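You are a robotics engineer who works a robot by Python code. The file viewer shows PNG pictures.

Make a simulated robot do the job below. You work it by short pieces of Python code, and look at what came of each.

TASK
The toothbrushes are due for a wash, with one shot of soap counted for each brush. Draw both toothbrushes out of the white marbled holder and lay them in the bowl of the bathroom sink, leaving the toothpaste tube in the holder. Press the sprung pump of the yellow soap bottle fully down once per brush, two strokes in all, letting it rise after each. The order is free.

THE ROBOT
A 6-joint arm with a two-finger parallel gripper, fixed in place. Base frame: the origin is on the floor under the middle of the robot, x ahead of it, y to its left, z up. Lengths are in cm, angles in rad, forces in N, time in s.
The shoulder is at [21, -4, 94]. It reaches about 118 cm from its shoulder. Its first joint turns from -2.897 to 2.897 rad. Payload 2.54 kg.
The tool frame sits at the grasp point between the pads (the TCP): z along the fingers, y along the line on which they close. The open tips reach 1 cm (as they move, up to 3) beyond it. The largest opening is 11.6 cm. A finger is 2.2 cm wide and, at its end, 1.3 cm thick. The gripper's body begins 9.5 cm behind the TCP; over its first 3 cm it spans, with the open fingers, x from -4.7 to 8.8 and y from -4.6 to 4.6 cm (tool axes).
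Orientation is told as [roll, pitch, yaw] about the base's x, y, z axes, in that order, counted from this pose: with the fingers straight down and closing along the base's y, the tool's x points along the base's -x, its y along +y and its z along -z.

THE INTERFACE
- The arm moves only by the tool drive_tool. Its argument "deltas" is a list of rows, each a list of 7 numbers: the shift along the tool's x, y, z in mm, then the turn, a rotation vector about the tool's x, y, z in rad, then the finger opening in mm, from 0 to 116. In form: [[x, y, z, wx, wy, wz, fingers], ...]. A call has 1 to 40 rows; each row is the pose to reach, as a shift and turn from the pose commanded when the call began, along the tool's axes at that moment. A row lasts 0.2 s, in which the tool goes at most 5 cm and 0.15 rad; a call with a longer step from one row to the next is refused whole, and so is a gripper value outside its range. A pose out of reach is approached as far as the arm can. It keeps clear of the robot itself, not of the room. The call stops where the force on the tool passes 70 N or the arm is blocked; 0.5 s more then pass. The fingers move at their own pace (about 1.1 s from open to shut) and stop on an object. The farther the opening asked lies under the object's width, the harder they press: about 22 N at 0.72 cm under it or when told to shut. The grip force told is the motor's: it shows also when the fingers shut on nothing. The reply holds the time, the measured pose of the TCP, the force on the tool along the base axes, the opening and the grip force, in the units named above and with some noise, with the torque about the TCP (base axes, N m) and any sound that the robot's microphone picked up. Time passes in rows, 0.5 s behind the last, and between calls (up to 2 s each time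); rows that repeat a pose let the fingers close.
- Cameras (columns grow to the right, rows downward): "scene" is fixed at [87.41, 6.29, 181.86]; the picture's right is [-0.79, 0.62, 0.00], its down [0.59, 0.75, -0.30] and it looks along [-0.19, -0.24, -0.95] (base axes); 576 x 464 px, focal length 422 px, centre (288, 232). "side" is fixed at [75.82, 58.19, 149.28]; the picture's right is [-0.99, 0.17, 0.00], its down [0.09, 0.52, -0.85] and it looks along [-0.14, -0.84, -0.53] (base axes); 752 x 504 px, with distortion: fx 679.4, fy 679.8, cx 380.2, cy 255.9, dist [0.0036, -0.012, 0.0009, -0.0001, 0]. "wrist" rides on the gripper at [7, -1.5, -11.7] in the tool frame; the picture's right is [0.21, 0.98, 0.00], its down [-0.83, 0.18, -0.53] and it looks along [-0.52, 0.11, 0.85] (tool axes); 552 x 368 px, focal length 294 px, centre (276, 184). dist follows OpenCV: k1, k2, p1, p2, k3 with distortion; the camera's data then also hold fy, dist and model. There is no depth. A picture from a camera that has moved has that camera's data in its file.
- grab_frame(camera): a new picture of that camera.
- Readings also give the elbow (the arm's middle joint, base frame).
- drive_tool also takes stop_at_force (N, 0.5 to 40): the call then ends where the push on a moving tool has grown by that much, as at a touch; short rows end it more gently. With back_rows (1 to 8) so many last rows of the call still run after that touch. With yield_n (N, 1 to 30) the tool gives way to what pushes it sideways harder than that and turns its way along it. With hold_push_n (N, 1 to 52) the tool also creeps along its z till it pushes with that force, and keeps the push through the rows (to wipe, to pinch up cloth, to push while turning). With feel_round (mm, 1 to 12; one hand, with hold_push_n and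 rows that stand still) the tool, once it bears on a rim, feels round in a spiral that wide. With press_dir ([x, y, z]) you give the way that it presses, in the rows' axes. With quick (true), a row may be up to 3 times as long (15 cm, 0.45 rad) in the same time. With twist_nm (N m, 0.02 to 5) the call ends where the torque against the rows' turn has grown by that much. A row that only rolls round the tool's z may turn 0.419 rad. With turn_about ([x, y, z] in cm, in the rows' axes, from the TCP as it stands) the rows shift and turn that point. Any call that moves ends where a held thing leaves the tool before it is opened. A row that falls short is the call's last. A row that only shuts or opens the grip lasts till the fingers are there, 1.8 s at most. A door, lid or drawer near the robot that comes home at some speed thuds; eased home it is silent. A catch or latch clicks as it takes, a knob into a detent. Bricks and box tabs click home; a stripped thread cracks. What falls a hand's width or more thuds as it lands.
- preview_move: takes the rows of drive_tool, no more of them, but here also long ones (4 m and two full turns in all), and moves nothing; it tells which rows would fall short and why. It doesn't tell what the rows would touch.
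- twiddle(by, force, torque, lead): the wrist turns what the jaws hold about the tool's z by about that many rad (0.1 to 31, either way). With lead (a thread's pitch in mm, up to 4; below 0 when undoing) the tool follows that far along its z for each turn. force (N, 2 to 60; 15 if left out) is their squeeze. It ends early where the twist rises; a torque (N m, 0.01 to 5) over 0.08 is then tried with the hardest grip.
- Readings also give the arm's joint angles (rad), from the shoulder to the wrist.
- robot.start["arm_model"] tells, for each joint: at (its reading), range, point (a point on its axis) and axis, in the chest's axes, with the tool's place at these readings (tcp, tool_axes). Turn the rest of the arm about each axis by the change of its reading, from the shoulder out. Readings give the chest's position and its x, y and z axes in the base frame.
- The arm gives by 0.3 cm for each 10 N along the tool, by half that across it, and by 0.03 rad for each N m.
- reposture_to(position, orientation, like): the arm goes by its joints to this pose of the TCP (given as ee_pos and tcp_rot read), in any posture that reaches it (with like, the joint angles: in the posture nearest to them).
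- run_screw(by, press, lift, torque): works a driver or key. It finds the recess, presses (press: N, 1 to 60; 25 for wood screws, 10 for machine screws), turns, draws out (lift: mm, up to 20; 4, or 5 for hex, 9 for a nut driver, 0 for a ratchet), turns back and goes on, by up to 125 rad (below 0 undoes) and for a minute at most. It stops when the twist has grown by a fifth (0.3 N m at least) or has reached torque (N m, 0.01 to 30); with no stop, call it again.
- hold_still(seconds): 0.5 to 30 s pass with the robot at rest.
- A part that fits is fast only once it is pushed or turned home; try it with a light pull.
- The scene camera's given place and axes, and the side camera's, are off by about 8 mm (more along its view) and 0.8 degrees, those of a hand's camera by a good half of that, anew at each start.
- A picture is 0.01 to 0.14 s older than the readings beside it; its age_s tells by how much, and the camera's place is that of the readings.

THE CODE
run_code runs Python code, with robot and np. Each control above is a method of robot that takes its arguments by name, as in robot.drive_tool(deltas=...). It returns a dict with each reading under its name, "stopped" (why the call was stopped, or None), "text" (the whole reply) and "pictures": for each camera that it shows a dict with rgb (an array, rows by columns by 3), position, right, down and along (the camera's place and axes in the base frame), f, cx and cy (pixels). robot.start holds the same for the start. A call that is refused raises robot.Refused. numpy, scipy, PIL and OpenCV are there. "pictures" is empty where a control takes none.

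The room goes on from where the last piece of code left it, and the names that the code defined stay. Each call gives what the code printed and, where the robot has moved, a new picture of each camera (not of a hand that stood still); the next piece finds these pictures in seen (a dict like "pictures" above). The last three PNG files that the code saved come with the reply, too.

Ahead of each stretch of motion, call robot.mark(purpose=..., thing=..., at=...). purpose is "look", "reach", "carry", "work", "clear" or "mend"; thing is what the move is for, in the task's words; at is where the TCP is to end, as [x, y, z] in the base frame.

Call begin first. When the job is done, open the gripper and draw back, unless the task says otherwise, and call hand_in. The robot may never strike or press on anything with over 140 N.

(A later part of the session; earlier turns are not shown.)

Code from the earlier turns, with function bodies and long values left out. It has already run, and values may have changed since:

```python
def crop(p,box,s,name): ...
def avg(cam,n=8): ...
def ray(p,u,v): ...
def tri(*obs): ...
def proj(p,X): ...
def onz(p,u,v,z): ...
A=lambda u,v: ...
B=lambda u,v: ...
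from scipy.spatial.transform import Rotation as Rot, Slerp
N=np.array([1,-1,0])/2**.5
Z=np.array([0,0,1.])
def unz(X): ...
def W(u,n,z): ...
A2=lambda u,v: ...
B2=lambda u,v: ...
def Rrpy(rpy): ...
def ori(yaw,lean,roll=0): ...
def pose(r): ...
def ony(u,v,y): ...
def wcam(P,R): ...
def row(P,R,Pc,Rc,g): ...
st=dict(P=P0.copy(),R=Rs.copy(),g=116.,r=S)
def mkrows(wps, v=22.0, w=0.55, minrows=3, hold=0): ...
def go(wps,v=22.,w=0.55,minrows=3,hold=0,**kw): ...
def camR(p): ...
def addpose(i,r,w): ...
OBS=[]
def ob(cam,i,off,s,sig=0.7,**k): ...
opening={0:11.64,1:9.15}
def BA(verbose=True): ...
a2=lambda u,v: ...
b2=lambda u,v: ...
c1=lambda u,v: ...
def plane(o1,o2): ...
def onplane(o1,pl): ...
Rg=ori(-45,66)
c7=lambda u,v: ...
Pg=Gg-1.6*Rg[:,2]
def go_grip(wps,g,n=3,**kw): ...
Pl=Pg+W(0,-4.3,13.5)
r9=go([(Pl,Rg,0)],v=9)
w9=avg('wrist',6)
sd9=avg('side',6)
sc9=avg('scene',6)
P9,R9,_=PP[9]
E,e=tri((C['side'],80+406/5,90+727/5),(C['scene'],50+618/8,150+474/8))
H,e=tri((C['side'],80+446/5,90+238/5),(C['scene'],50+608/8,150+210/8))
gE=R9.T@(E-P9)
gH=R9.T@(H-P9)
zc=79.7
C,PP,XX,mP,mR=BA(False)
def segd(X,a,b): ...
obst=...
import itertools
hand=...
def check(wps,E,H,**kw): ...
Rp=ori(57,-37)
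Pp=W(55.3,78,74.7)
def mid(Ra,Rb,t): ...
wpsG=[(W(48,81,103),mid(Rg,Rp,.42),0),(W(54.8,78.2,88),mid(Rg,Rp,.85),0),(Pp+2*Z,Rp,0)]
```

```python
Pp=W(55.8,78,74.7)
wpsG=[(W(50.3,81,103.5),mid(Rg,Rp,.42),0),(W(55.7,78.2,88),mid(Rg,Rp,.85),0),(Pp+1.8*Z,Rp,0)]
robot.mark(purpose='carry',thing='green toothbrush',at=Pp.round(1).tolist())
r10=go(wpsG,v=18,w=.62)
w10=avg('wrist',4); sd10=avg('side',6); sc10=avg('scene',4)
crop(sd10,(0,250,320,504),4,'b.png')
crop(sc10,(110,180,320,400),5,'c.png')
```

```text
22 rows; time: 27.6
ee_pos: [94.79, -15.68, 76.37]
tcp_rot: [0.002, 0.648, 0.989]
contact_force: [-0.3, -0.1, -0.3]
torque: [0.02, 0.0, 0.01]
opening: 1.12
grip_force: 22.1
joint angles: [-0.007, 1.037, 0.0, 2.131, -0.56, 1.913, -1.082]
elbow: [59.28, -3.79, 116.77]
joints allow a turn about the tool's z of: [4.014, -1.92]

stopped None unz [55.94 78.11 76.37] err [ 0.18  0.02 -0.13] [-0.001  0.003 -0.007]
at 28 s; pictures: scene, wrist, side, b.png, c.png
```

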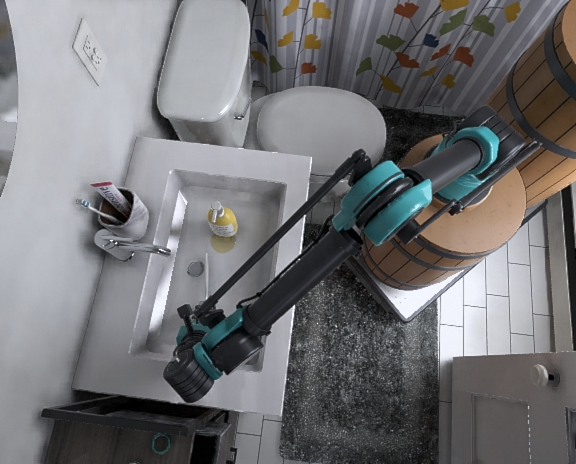

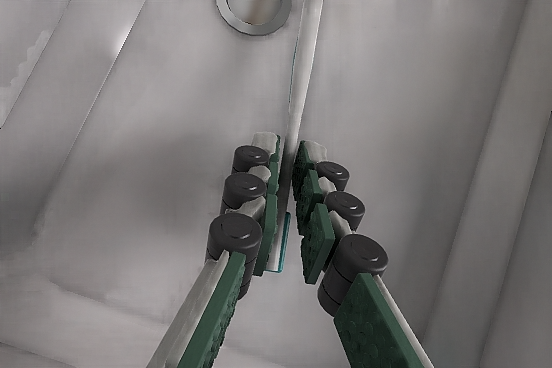

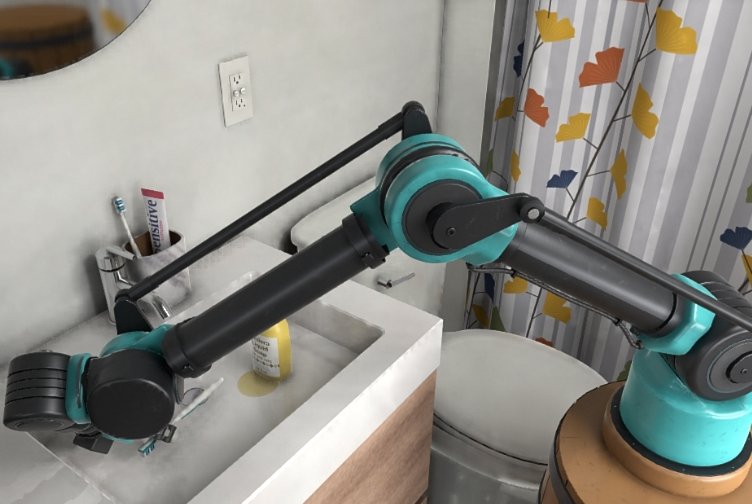

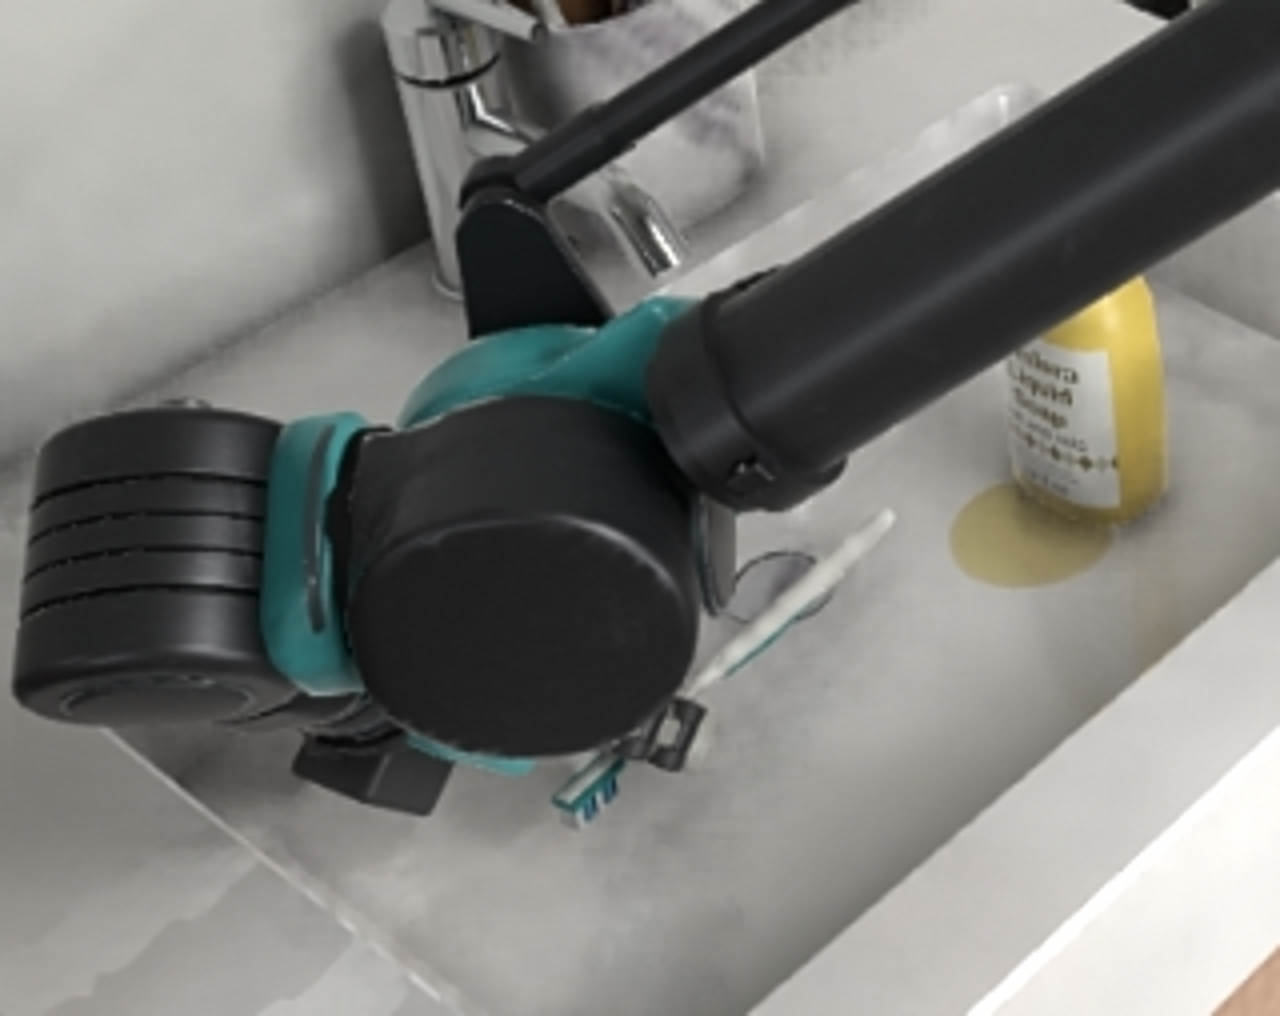

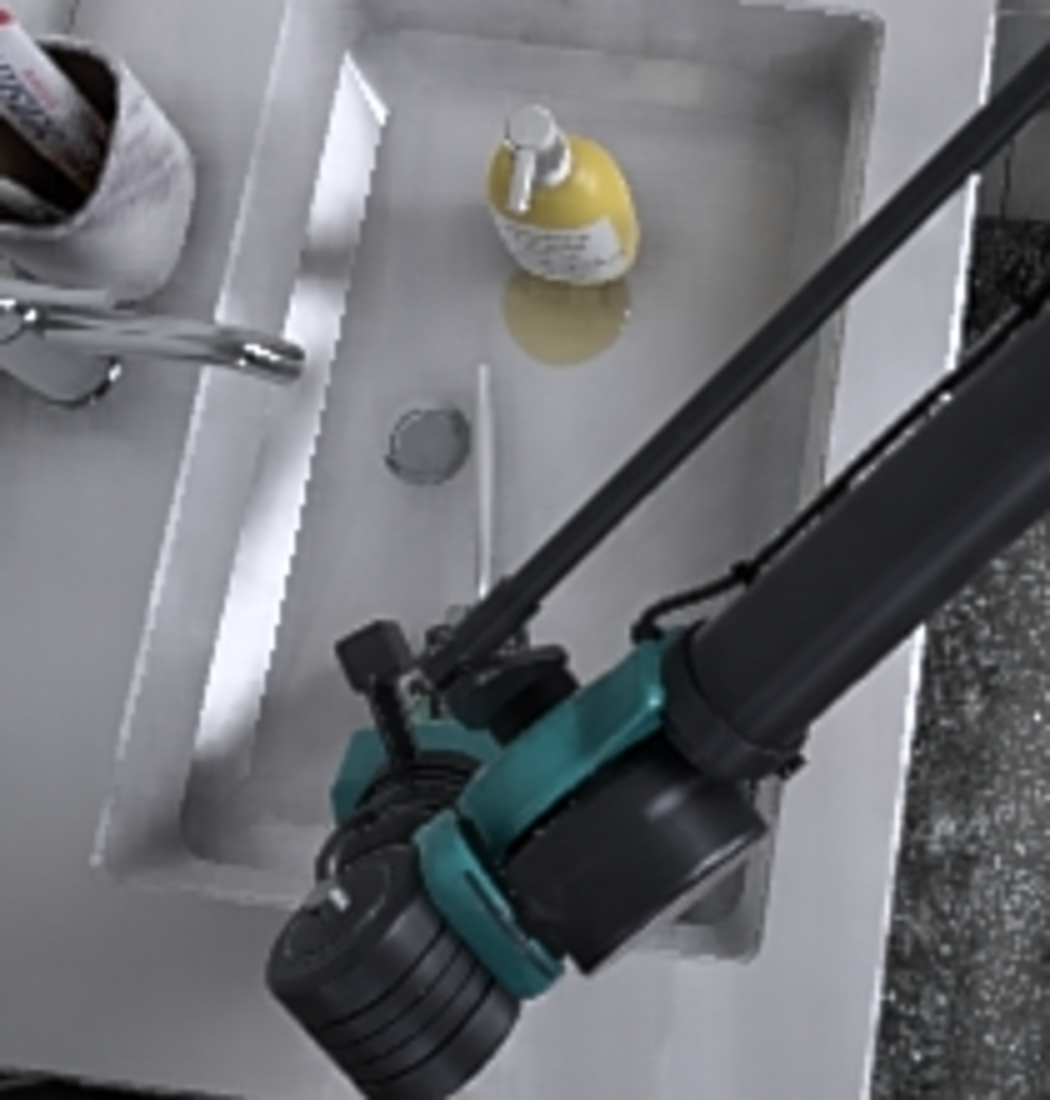

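```python
r11=go([(Pp,Rp,0)],v=2.5,stop_at_force=3)
```

```text
6 rows; time: 29.2
ee_pos: [94.63, -15.89, 74.7]
tcp_rot: [0.002, 0.648, 0.991]
contact_force: [0.3, -0.9, 0.1]
torque: [0.03, 0.0, 0.03]
opening: 1.12
grip_force: 21.8
joint angles: [-0.007, 1.061, 0.0, 2.157, -0.562, 1.913, -1.082]
elbow: [59.89, -3.65, 115.73]
joints allow a turn about the tool's z of: [4.014, -1.92]

stopped None unz [55.68 78.15 74.7 ] err [ 0.02 -0.19  0.  ] [-0.001  0.003 -0.005]
at 29 s; pictures: scene, wrist, side
```

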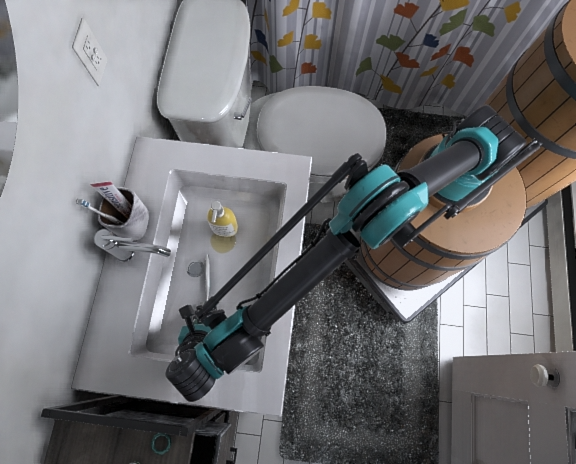

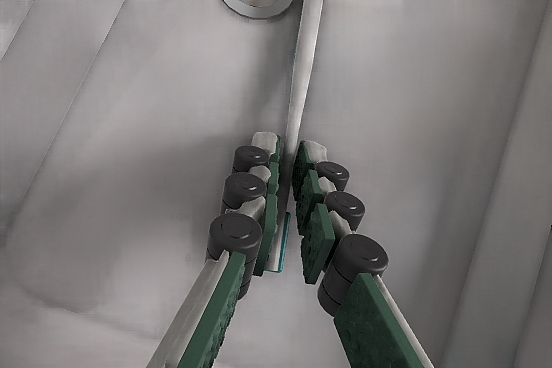

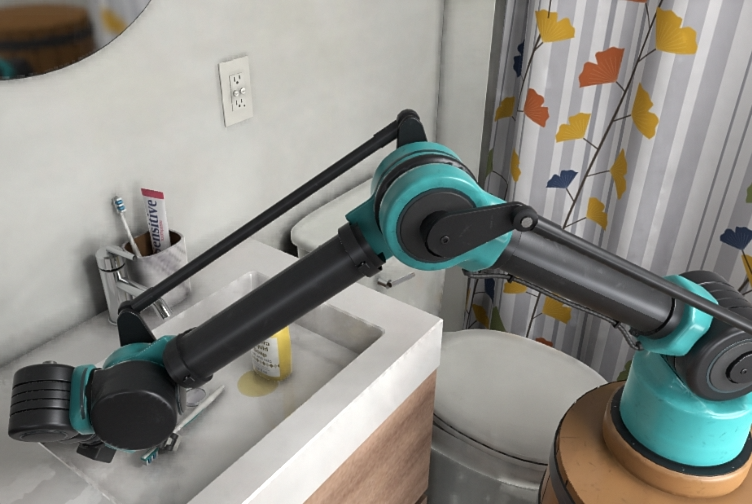

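```python
Pu=Pp+W(0.3,0,7)
robot.mark(purpose='clear',thing='green toothbrush',at=Pu.round(1).tolist())
def release_go(g,wps,**kw):
    st['g']=g; rows=[[0,0,0,0,0,0,g]]+mkrows(wps,**kw)
    r=robot.drive_tool(deltas=rows); Pm,Rm=pose(r); st['r']=r; st['g']=wps[-1][2]
    if r['stopped']: st['P'],st['R']=Pm,Rm
    else: st['P'],st['R']=np.array(wps[-1][0],float),wps[-1][1]
    print(r['text'].split('chest position')[0]); print('stopped',r['stopped'],'unz',unz(Pm),'err',(Pm-np.array(wps[-1][0])).round(2))
    return r
r=robot.drive_tool(deltas=[[0,0,0,0,0,0,34]]); st['g']=34; print(r['text'].split('joint')[0])
r12=go([(Pu,Rp,34)],v=14)
print('mirror',[unz(onplane((C['side'],*q),(104.5*N,N))) for q in[(0,80),(100,48),(150,0)]])
P7,R7,_=PP[7]
c7=lambda u,v:(C['wrist',7],180+u/4,20+v/4)
print('knuckles',[(R7.T@(onplane(c7(*q),(P7+1.4*R7[:,0],R7[:,0]))-P7)).round(2) for q in[(130,510),(75,620),(0,780),(755,632),(830,765)]])
print('tube +u edge',[unz(onplane(c7(*q),(100.5*N,N))) for q in[(342,200),(320,290),(290,420)]])
print('tap',[unz(onplane(c7(*q),(99.8*N,N))) for q in[(655,410),(685,300)]])
```

```text
time: 30.2
ee_pos: [94.63, -15.86, 74.71]
tcp_rot: [0.006, 0.649, 0.992]
contact_force: [-1.0, 0.2, -0.3]
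mean force: [-0.13, -0.08, -0.16]
torque: [0.0, -0.02, -0.05]
opening: 3.41
grip_force: 0.1

5 rows; time: 31.5
ee_pos: [94.89, -15.5, 81.63]
tcp_rot: [0.007, 0.649, 0.991]
contact_force: [0.1, 0.6, 0.6]
torque: [0.0, -0.03, 0.03]
opening: 3.41
grip_force: 0.1
joint angles: [-0.009, 0.974, 0.0, 2.046, -0.559, 1.915, -1.079]
elbow: [57.78, -3.62, 119.09]
joints allow a turn about the tool's z of: [4.014, -1.92]

stopped None unz [56.14 78.06 81.63] err [ 0.07 -0.01 -0.07] [ 0.     0.006 -0.008]
mirror [array([ 51.95, 104.5 , 121.27]), array([ 36.52, 104.5 , 122.31]), array([ 26.5 , 104.5 , 127.56])]
knuckles [array([ 1.4 , -3.32, -0.64]), array([ 1.4 , -3.37, -2.74]), array([ 1.4 , -3.39, -4.82]), array([ 1.4 ,  3.07, -0.55]), array([ 1.4 ,  3.14, -2.77])]
tube +u edge [array([ 36.18, 100.5 ,  90.64]), array([ 36.11, 100.5 ,  92.36]), array([ 36.03, 100.5 ,  94.91])]
tap [array([42.93, 99.8 , 93.25]), array([43.01, 99.8 , 91.11])]
at 32 s; pictures: scene, wrist, side
```

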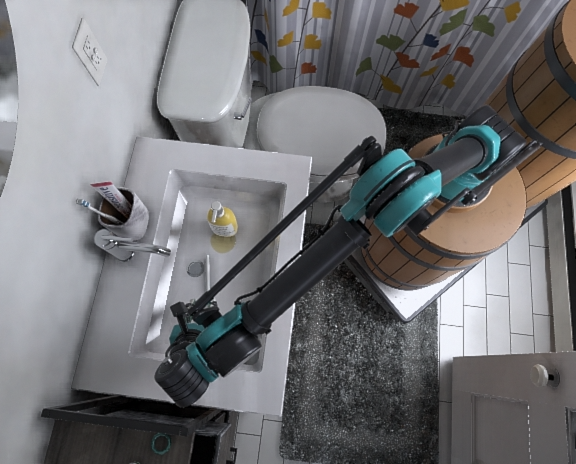

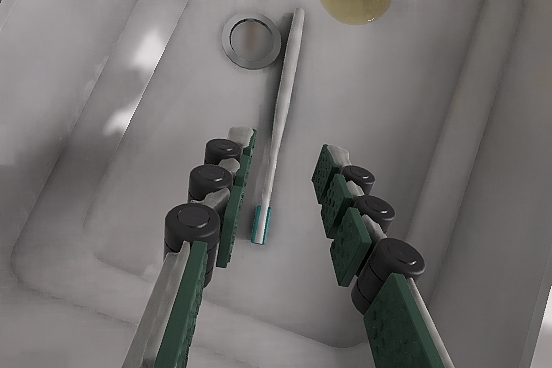

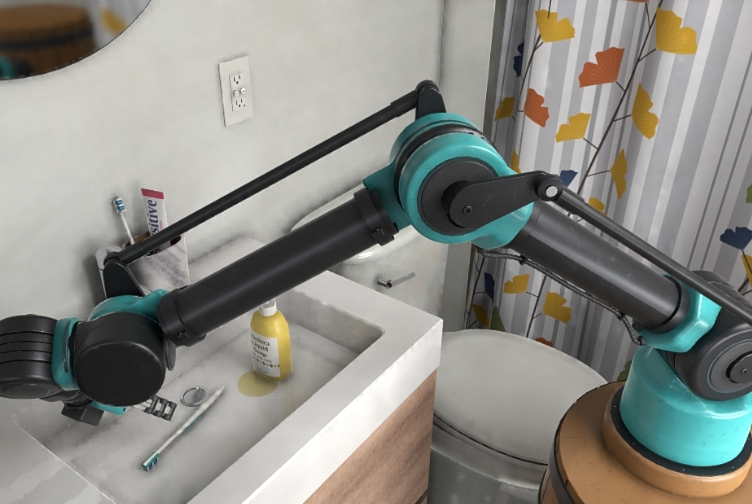

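```python
Rb=ori(-45,57); Gb=W(39.35,102.25,93.7); Pb=Gb-2.0*Rb[:,2]
hand[:4,1]=np.sign(hand[:4,1])*2.6; hand[4:16,1]=np.sign(hand[4:16,1])*3.2
wpsB=[(W(47,82,96),mid(Rp,Rb,.55),26),(W(40.2,90.5,100.2),mid(Rp,Rb,.95),23),(Pb-6.5*Rb[:,2],Rb,23)]
check(wpsB,np.array([0,0,2.]),np.array([0,0,1.]),v=20,w=.66)
print(robot.preview_move(deltas=[row(Pb-6.5*Rb[:,2],Rb,st['P'],st['R'],23),row(Pb,Rb,st['P'],st['R'],23),row(Pb+W(0,-1,14),ori(-45,63),st['P'],st['R'],23)])['text'])
```

```text
[55.95 78.03 82.03] [54.79 78.28 80.42]
[55.52 78.14 83.01] [54.41 78.4  81.36]
[54.78 78.34 84.58] [53.78 78.63 82.88]
[53.9  78.64 86.38] [53.01 78.97 84.62]
[53.01 78.98 88.08] [52.23 79.36 86.28]
[52.1  79.37 89.68] [51.44 79.82 87.84]
[51.17 79.8  91.16] [50.62 80.33 89.31]
[50.22 80.27 92.52] [49.78 80.88 90.67]
[49.24 80.78 93.76] [48.9  81.48 91.92]
[48.23 81.33 94.87] [47.98 82.12 93.05]
[47.18 81.9  95.85] [47.01 82.8  94.07]
[46.06 82.55 96.75] [45.96 83.56 95.03]
[44.86 83.38 97.67] [44.82 84.5  96.01]
[43.64 84.39 98.54] [43.65 85.62 96.96]
[42.5  85.57 99.29] [42.54 86.91 97.81]
[41.5  86.92 99.87] [41.55 88.36 98.48]
[ 40.72  88.44 100.2 ] [40.77 89.97 98.91]
[ 40.25  90.14 100.24] [40.28 91.74 99.03]
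[39.85 92.41 99.54] [39.87 94.05 98.41]
[39.46 94.45 98.63] [39.46 96.12 97.53]
[39.35 95.12 98.33] [39.35 96.8  97.24]
{('brush', 'lever'): 5.9, ('brush', 'tube'): 4.3, ('brush', 'tube2'): 5.6, ('hand', 'lever'): 2.9, ('hand', 'tap'): 3.5, ('hand', 'spout'): 5.8, ('hand', 'tube'): 1.5, ('hand', 'tube2'): 3.2, ('hand', 'rim'): 4.6}
every row is in reach
every row is in reach
at 32 s; pictures: scene, wrist, side
```

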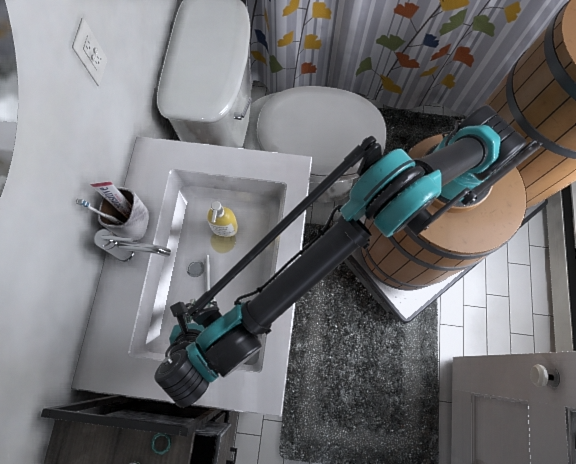

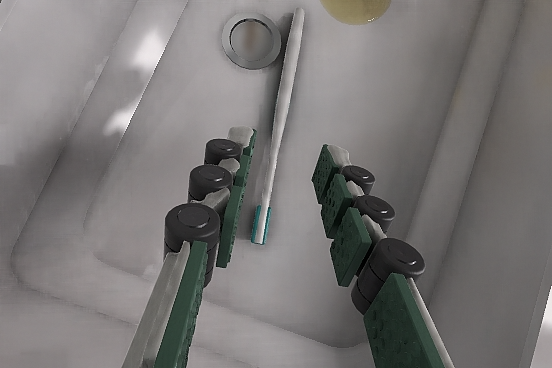

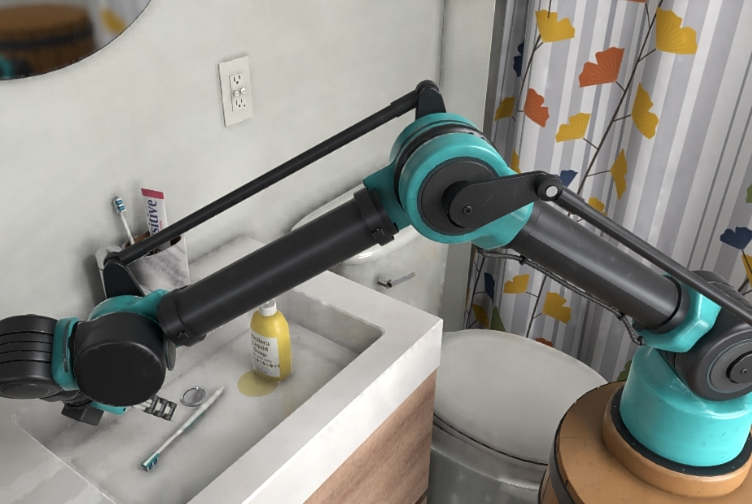

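```python
robot.mark(purpose='reach',thing='blue toothbrush',at=Pb.round(1).tolist())
r13=go(wpsB,v=20,w=.66)
w13=avg('wrist',8); sd13=avg('side',6); sc13=avg('scene',6)
crop(w13,(200,20,400,250),5,'a.png')
crop(sd13,(90,150,250,320),6,'b.png')
crop(sc13,(60,170,190,270),8,'c.png')
```

```text
21 rows; time: 36.6
ee_pos: [95.24, -39.62, 98.36]
tcp_rot: [-0.015, -0.992, -0.775]
contact_force: [-1.1, 0.5, 0.2]
torque: [0.0, 0.0, -0.01]
opening: 2.52
grip_force: 0.0
joint angles: [0.335, 0.478, 0.0, 2.164, -0.597, 0.719, 0.724]
elbow: [40.3, -10.33, 133.24]
joints allow a turn about the tool's z of: [2.269, -3.665]

stopped None unz [39.33 95.36 98.36] err [ 0.15 -0.18  0.03] [-0.004  0.008 -0.002]
at 37 s; pictures: scene, wrist, side, a.png, b.png, c.png
```

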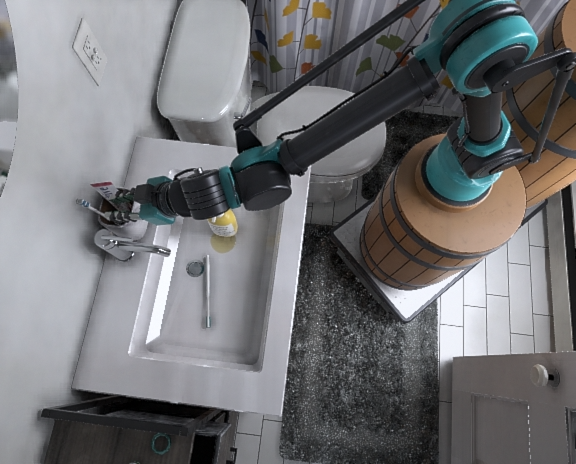

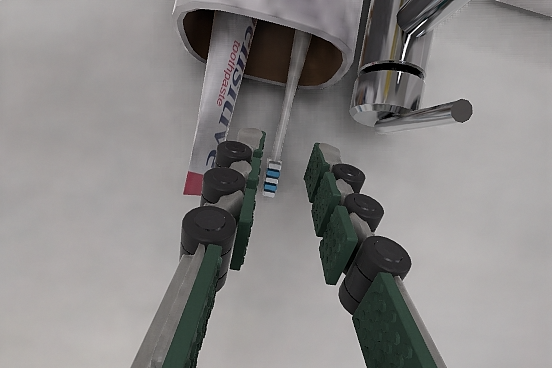

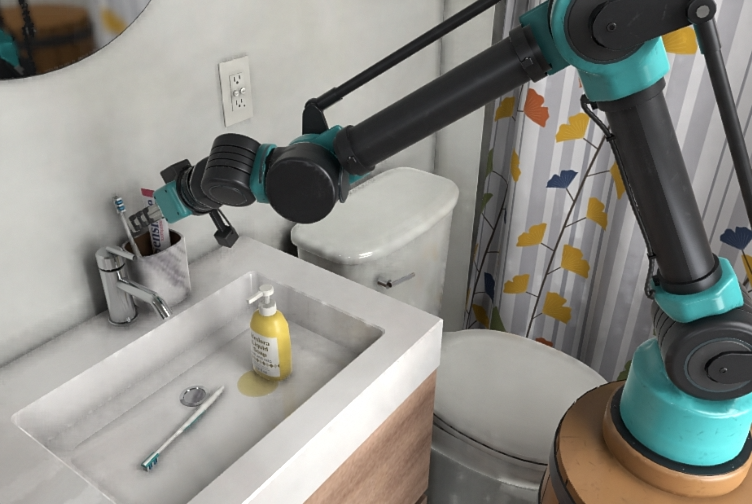

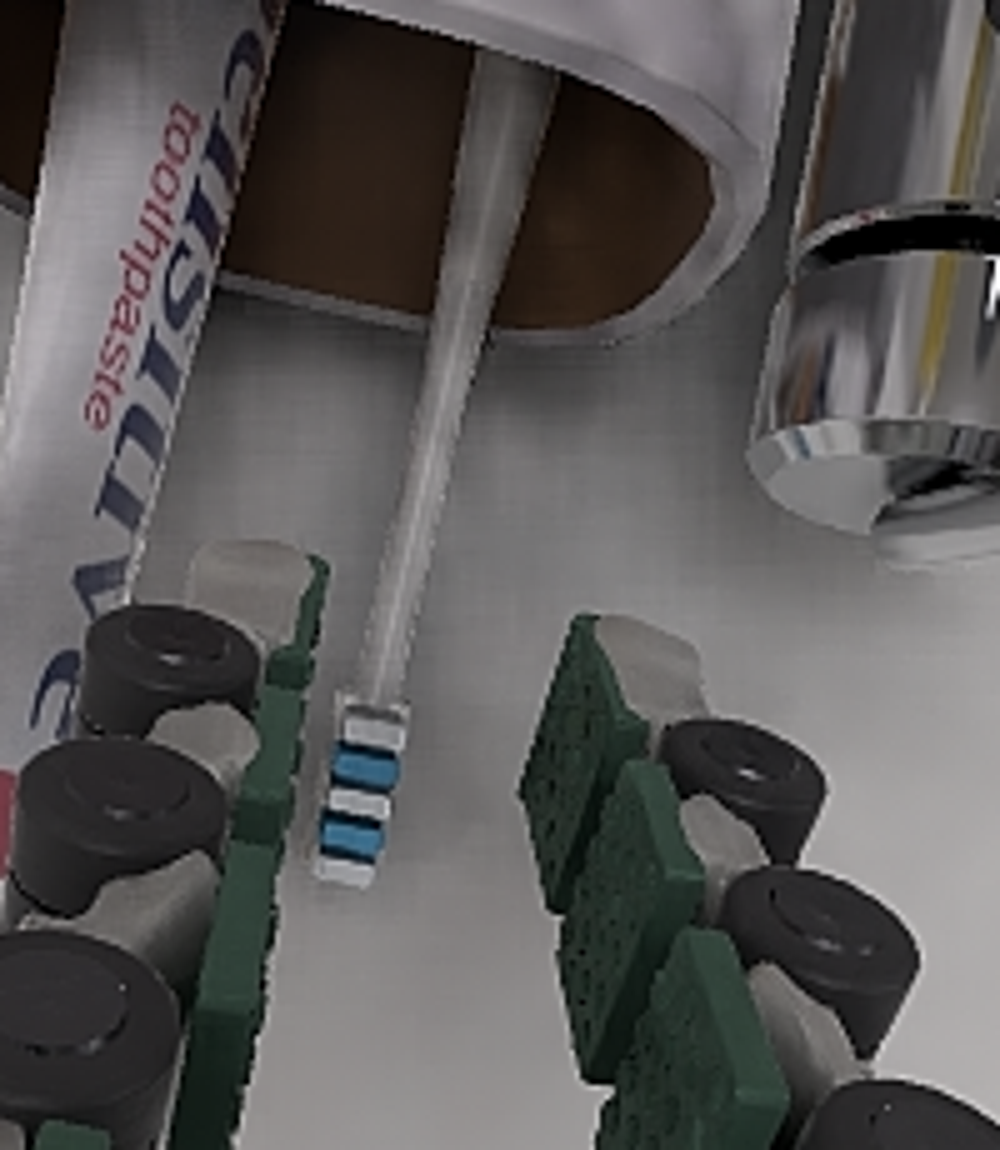

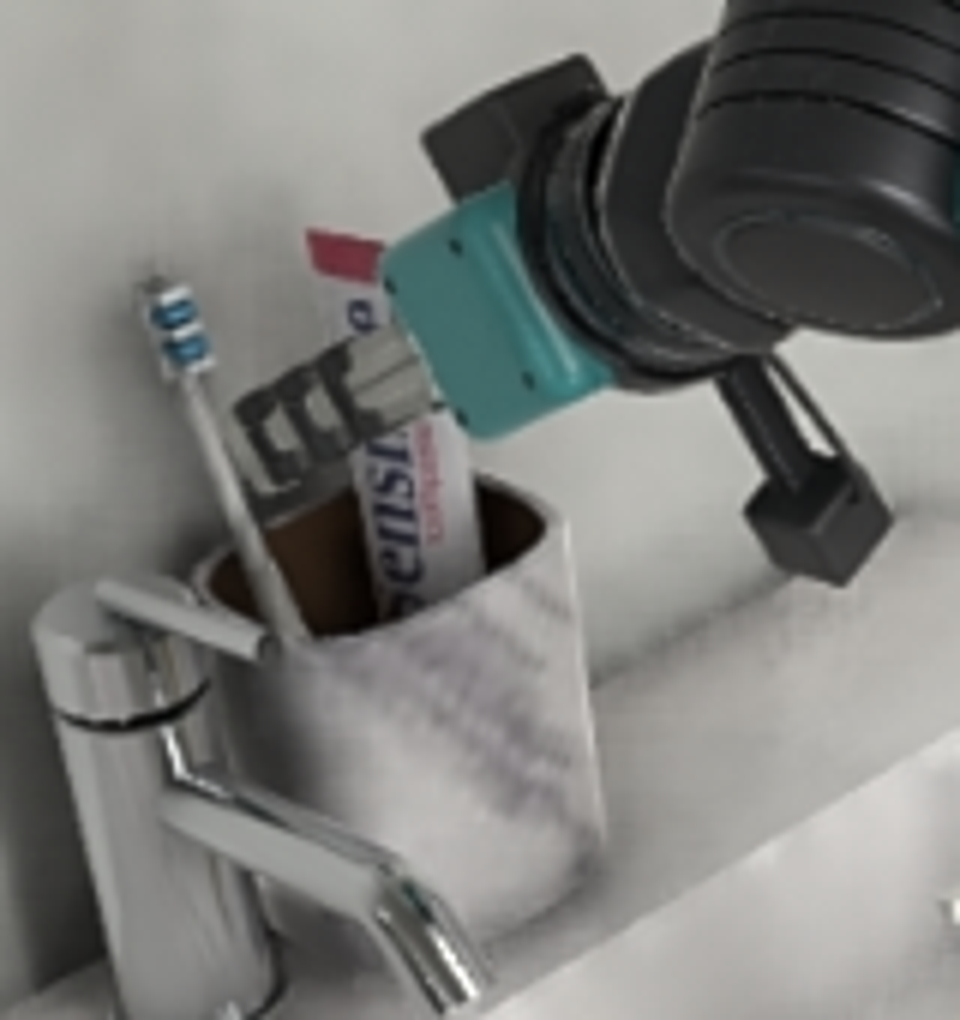

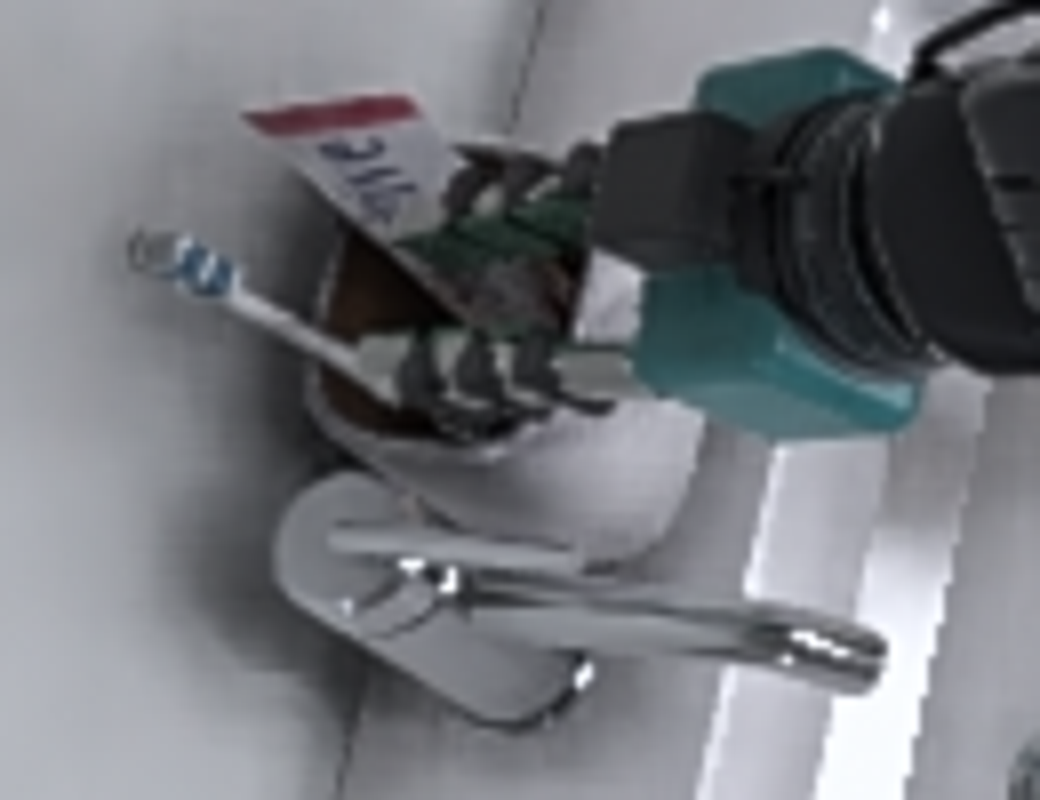

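```python
addpose(13,r13,w13); opening[13]=2.52
ob('wrist',13,(200,20),5,0.8,b1=(366,770),b2=(351,843),F_Lpt=(331,558),F_Rpt=(578,614),F_Rmt=(519,793),F_Rpr=(611,722),F_Rmr=(548,912))
ob('wrist',13,(0,0),1,1.,lever=(461,111),tubeR=(184,194.5))
ob('side',13,(90,150),6,.5,T_s0=(457,247),T_s1=(529,381),T_s2=(390,287),T_s3=(461,418),b1=(192,350),b2=(179,313))
ob('scene',13,(60,170),8,.7,b1=(219,278),b2=(196,262))
C,PP,XX,mP,mR=BA(); print(unz(PP[13][0]))
c13=lambda u,v:(C['wrist',13],200+u/5,20+v/5)
pw=plane(c13(385,690),c13(465,300))
s13=lambda u,v:(C['side'],90+u/6,150+v/6)
print('side',[unz(onplane(s13(*q),pw)) for q in[(152,285),(190,385),(212,440),(240,515),(262,570),(292,635)]])
print('scene',[unz(onplane((C['scene'],60+q[0]/8,170+q[1]/8),pw)) for q in[(137,246),(235,298),(290,328),(345,358)]])
print('scene9',[unz(onplane((C['scene'],50+q[0]/8,150+q[1]/8),pw)) for q in[(320,460),(380,492),(450,526),(560,575)]])
print('w',[unz(onplane(c13(*q),plane(s13(190,385),s13(292,635)))) for q in[(385,690),(425,500),(465,300),(515,60)]])
print('wall',[unz(onz(C['scene'],*q,79.8)) for q in[(127,172),(97,288)]],[unz(onz(*c1(*q),79.8)) for q in[(10,270),(140,303),(830,457),(1040,507)]])
```

```text
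13 [ 95.24 -39.62  98.36] [ 95.16 -39.65  98.44]
cam [[ 0.666 -0.16  -0.6    0.009  0.01   0.   ]
 [ 0.032  0.251 -0.267 -0.004  0.016  0.006]
 [-0.469 -0.453  0.778  0.002  0.006 -0.005]] tool [  1.7    4.27 -14.37 -10.95   1.06   2.33   0.06  -0.07] tips {0: np.float64(0.91), 1: np.float64(1.95), 2: np.float64(2.6), 7: np.float64(2.88), 9: np.float64(2.79), 13: np.float64(2.81)}
b1 [100.48 -44.87  97.57] [ 39.33 102.78  97.57] [0.11 0.12 0.09]
b2 [100.64 -45.01  98.61] [ 39.34 102.98  98.61] [0.11 0.12 0.09]
blueneck [100.74 -44.97  96.57] [ 39.43 103.03  96.57] [0.14 0.2  0.16]
bluetip [101.5  -46.18  98.95] [ 39.12 104.43  98.95] [0.14 0.3  0.23]
c1 [ 49.33 -31.07  80.01] [12.91 56.85 80.01] [0.24 0.48 0.51]
c2 [94.74 14.27 79.52] [77.08 56.9  79.52] [0.32 0.22 0.47]
drain [ 91.06 -27.43  71.52] [44.99 83.78 71.52] [0.12 0.13 0.2 ]
gbase [ 93.66 -39.85  96.42] [38.04 94.41 96.42] [0.12 0.11 0.08]
green [ 93.16 -39.35  99.01] [38.04 93.7  99.01] [0.09 0.09 0.08]
lever [ 97.42 -33.87  94.52] [44.94 92.83 94.52] [0.1  0.07 0.08]
nozzle [ 81.08 -28.88  88.26] [36.91 77.76 88.26] [0.07 0.07 0.14]
pump [ 78.3  -31.77  88.69] [32.9  77.83 88.69] [0.07 0.08 0.15]
tap [102.43 -38.7   92.97] [45.06 99.8  92.97] [0.13 0.16 0.16]
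tubeL [ 97.41 -47.07  99.87] [ 35.6  102.16  99.87] [0.12 0.15 0.1 ]
tubeR [ 93.71 -44.91  99.87] [34.51 98.02 99.87] [0.09 0.12 0.08]
rms 0.68 [(('scene', 0, 'green'), array([0.2, 2.7])), (('side', 0, 'T_s1'), array([3.3, 0.1])), (('wrist', 7, 'F_Lpr'), array([3.1, 0.6])), (('wrist', 9, 'F_Rpt'), array([ 2.2, -0.2]))]
[39.3  95.33 98.42]
side [array([ 39.43, 103.87,  99.16]), array([ 39.39, 103.12,  96.34]), array([ 39.35, 102.66,  94.78]), array([ 39.32, 102.11,  92.6 ]), array([ 39.29, 101.63,  90.99]), array([ 39.23, 100.9 ,  89.12])]
scene [array([ 39.44, 104.02,  99.66]), array([ 39.38, 103.06,  96.06]), array([ 39.35, 102.51,  93.85]), array([ 39.31, 101.94,  91.53])]
scene9 [array([ 39.38, 102.98,  95.92]), array([ 39.34, 102.36,  93.55]), array([ 39.27, 101.48,  90.91]), array([39.15, 99.85, 86.88])]
w [array([ 39.39, 103.15,  96.41]), array([ 39.34, 102.34,  93.86]), array([ 39.28, 101.58,  91.34]), array([ 39.23, 100.71,  88.55])]
wall [array([ 23.3 , 104.48,  79.8 ]), array([ 54.24, 104.46,  79.8 ])] [array([ 28.75, 104.26,  79.8 ]), array([ 32.12, 104.42,  79.8 ]), array([ 51.14, 104.48,  79.8 ]), array([ 57.43, 104.62,  79.8 ])]
at 37 s; pictures: none, as the robot has not moved
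```

```python
Gb=W(39.36,102.3,93.6); Pb=Gb-1.9*Rb[:,2]
st['P']=(st['P']+2*PP[13][0])/3
robot.mark(purpose='reach',thing='blue toothbrush',at=Pb.round(1).tolist())
r14=go_grip([(Pb,Rb,21)],0,n=2,v=6)
w14=avg('wrist',4); sd14=avg('side',6); sc14=avg('scene',4)
crop(w14,(180,20,400,280),4,'a.png')
crop(sd14,(90,170,250,320),7,'b.png')
crop(sc14,(60,170,190,270),8,'c.png')
```

```text
time: 39.8
ee_pos: [99.14, -43.26, 94.43]
tcp_rot: [0.003, -0.997, -0.79]
contact_force: [-0.3, -0.3, -0.3]
mean force: [-0.16, -0.37, 0.15]
torque: [0.0, 0.01, -0.01]
opening: 1.1
grip_force: 22.0
joint angles: [0.37, 0.616, 0.0, 2.187, -0.562, 0.693, 0.688]
elbow: [44.87, -13.16, 130.27]
joints allow a turn about the tool's z of: [2.269, -3.665]

stopped None unz [ 39.51 100.69  94.43] err [ 0.1   0.12 -0.2 ]
at 40 s; pictures: scene, wrist, side, a.png, b.png, c.png
```

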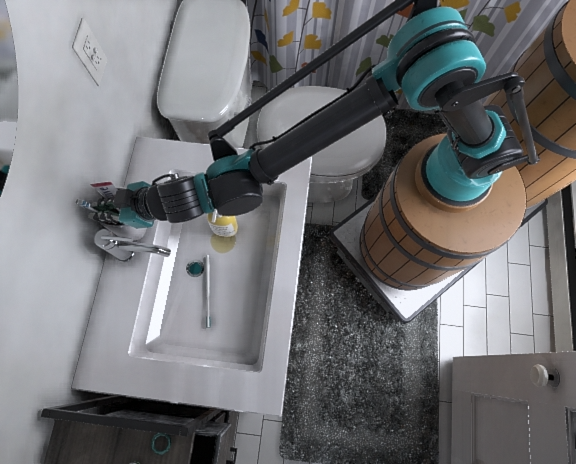

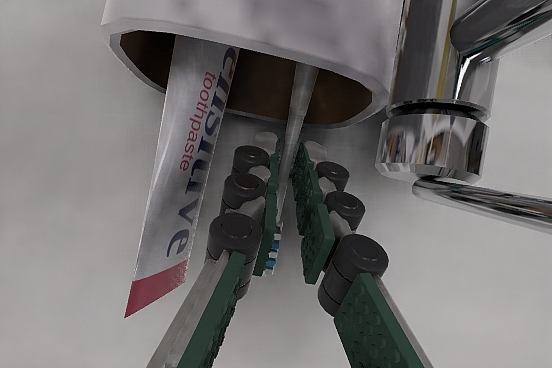

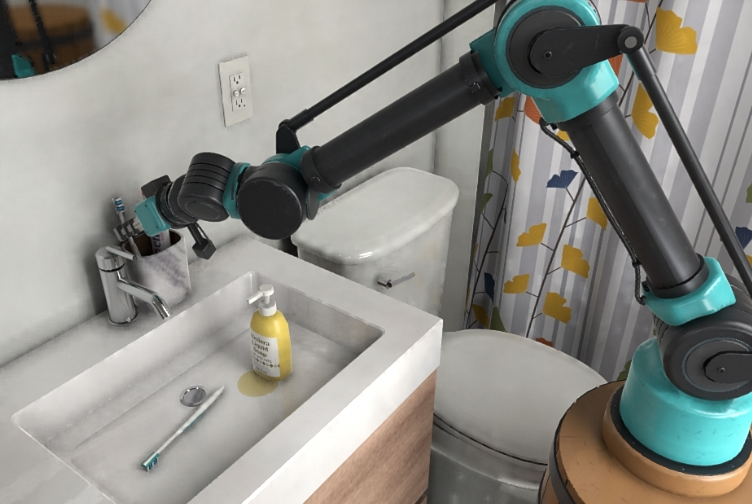

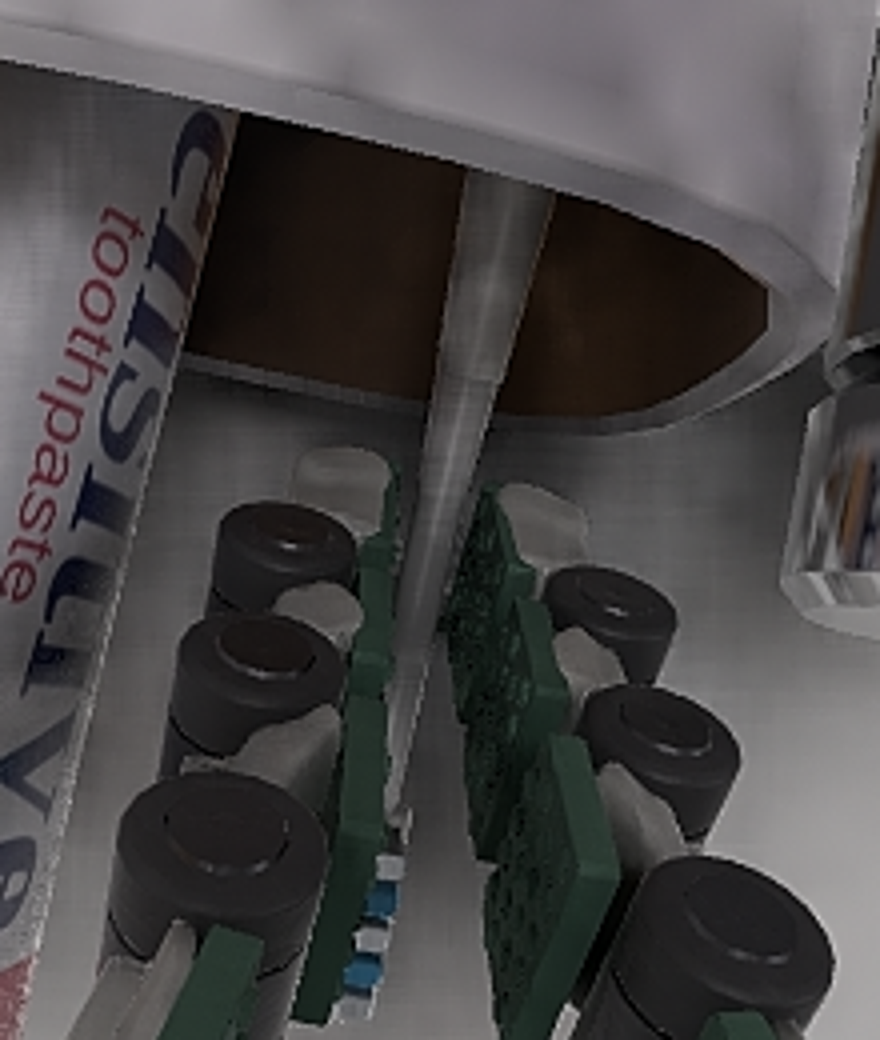

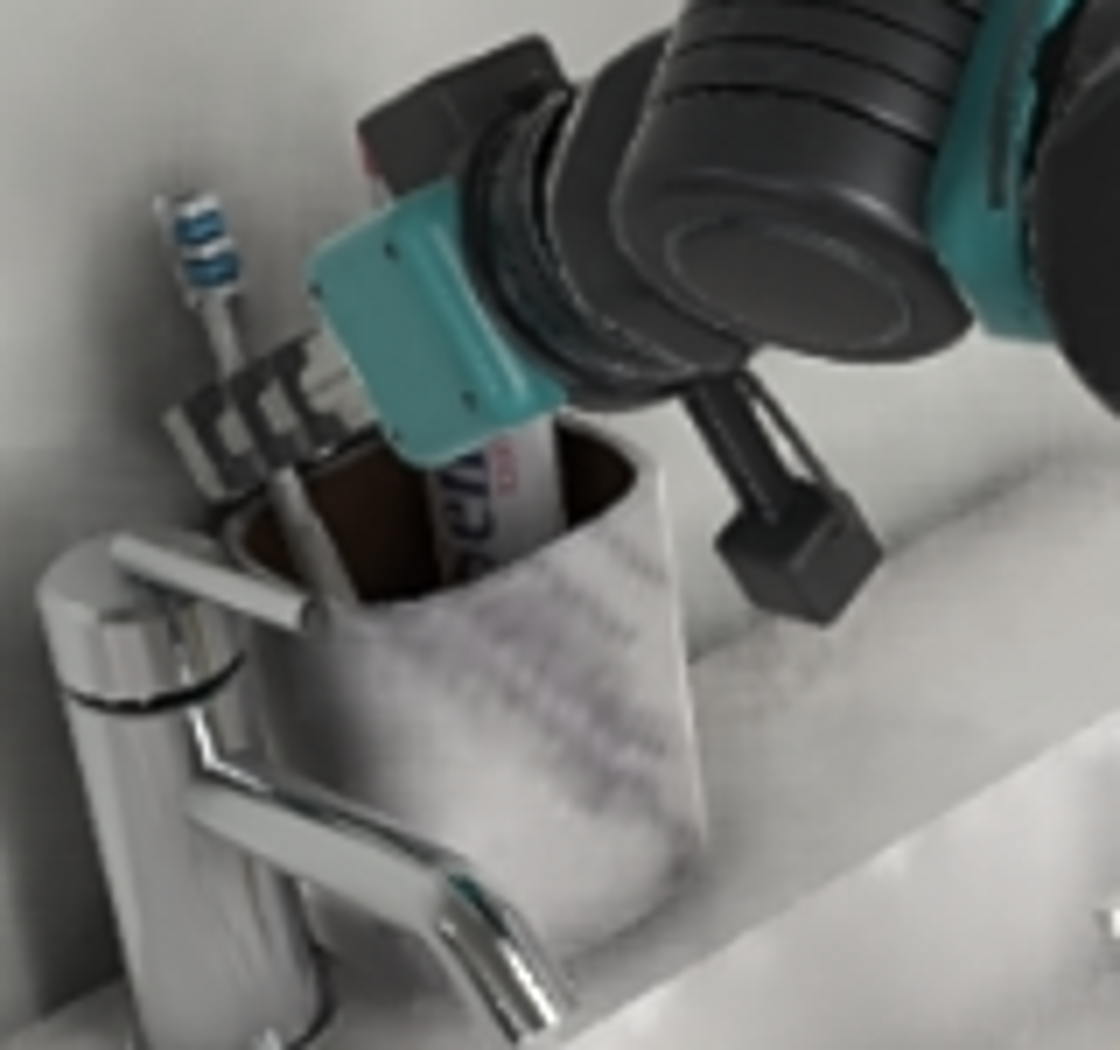

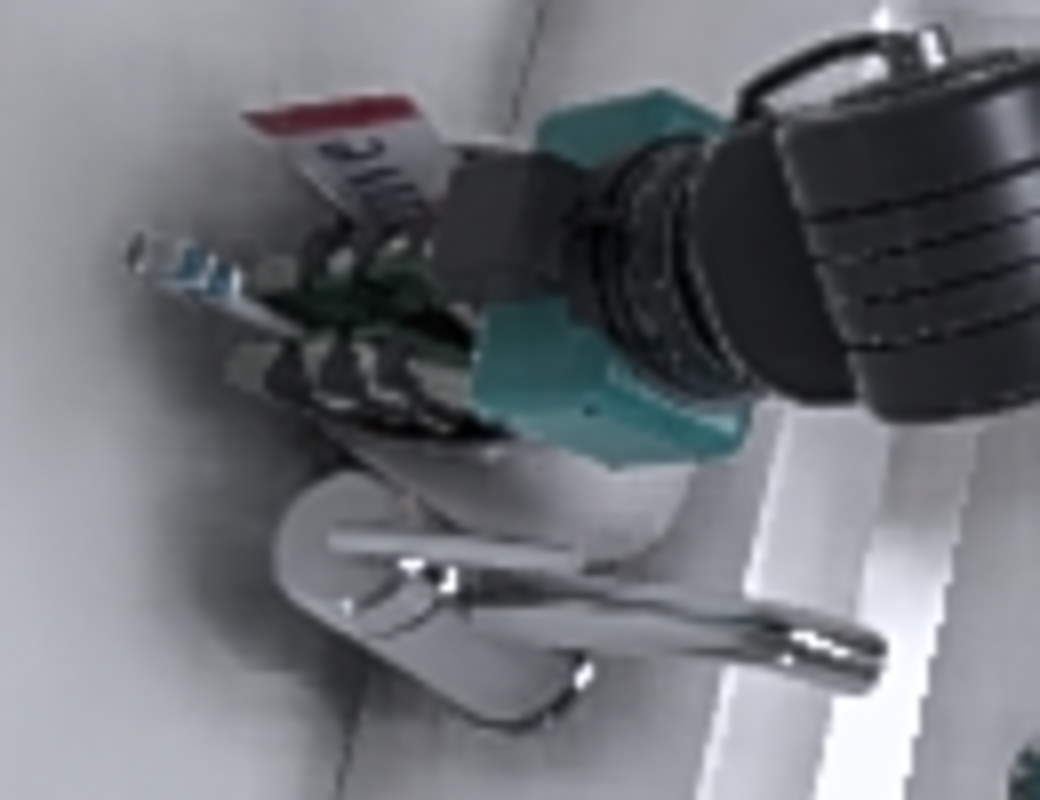

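```python
Rb1=ori(-45,61.5); Rb2=ori(-45,63)
Pb2=Gb+W(0,-1.2,14)-1.9*Rb2[:,2]
robot.mark(purpose='carry',thing='blue toothbrush',at=Pb2.round(1).tolist())
r15=go([(Gb+W(0,-0.6,2.5)-1.9*Rb1[:,2],Rb1,0),(Pb2,Rb2,0)],v=9)
w15=avg('wrist',6); sd15=avg('side',6); sc15=avg('scene',6)
crop(w15,(180,0,400,280),4,'a.png')
crop(sd15,(80,90,250,320),5,'b.png')
crop(sc15,(30,150,170,270),8,'c.png')
```

```text
10 rows; time: 42.1
ee_pos: [98.15, -42.36, 108.35]
tcp_rot: [0.001, -1.096, -0.788]
contact_force: [-0.1, -0.4, 0.5]
torque: [-0.02, -0.04, -0.02]
opening: 1.1
grip_force: 22.5
joint angles: [0.353, 0.445, 0.0, 1.958, -0.689, 0.632, 0.794]
elbow: [38.98, -10.9, 133.92]
joints allow a turn about the tool's z of: [2.094, -3.665]

stopped None unz [ 39.45  99.36 108.35] err [ 0.03  0.1  -0.11] [ 0.003  0.002 -0.002]
at 42 s; pictures: scene, wrist, side, a.png, b.png, c.png
```

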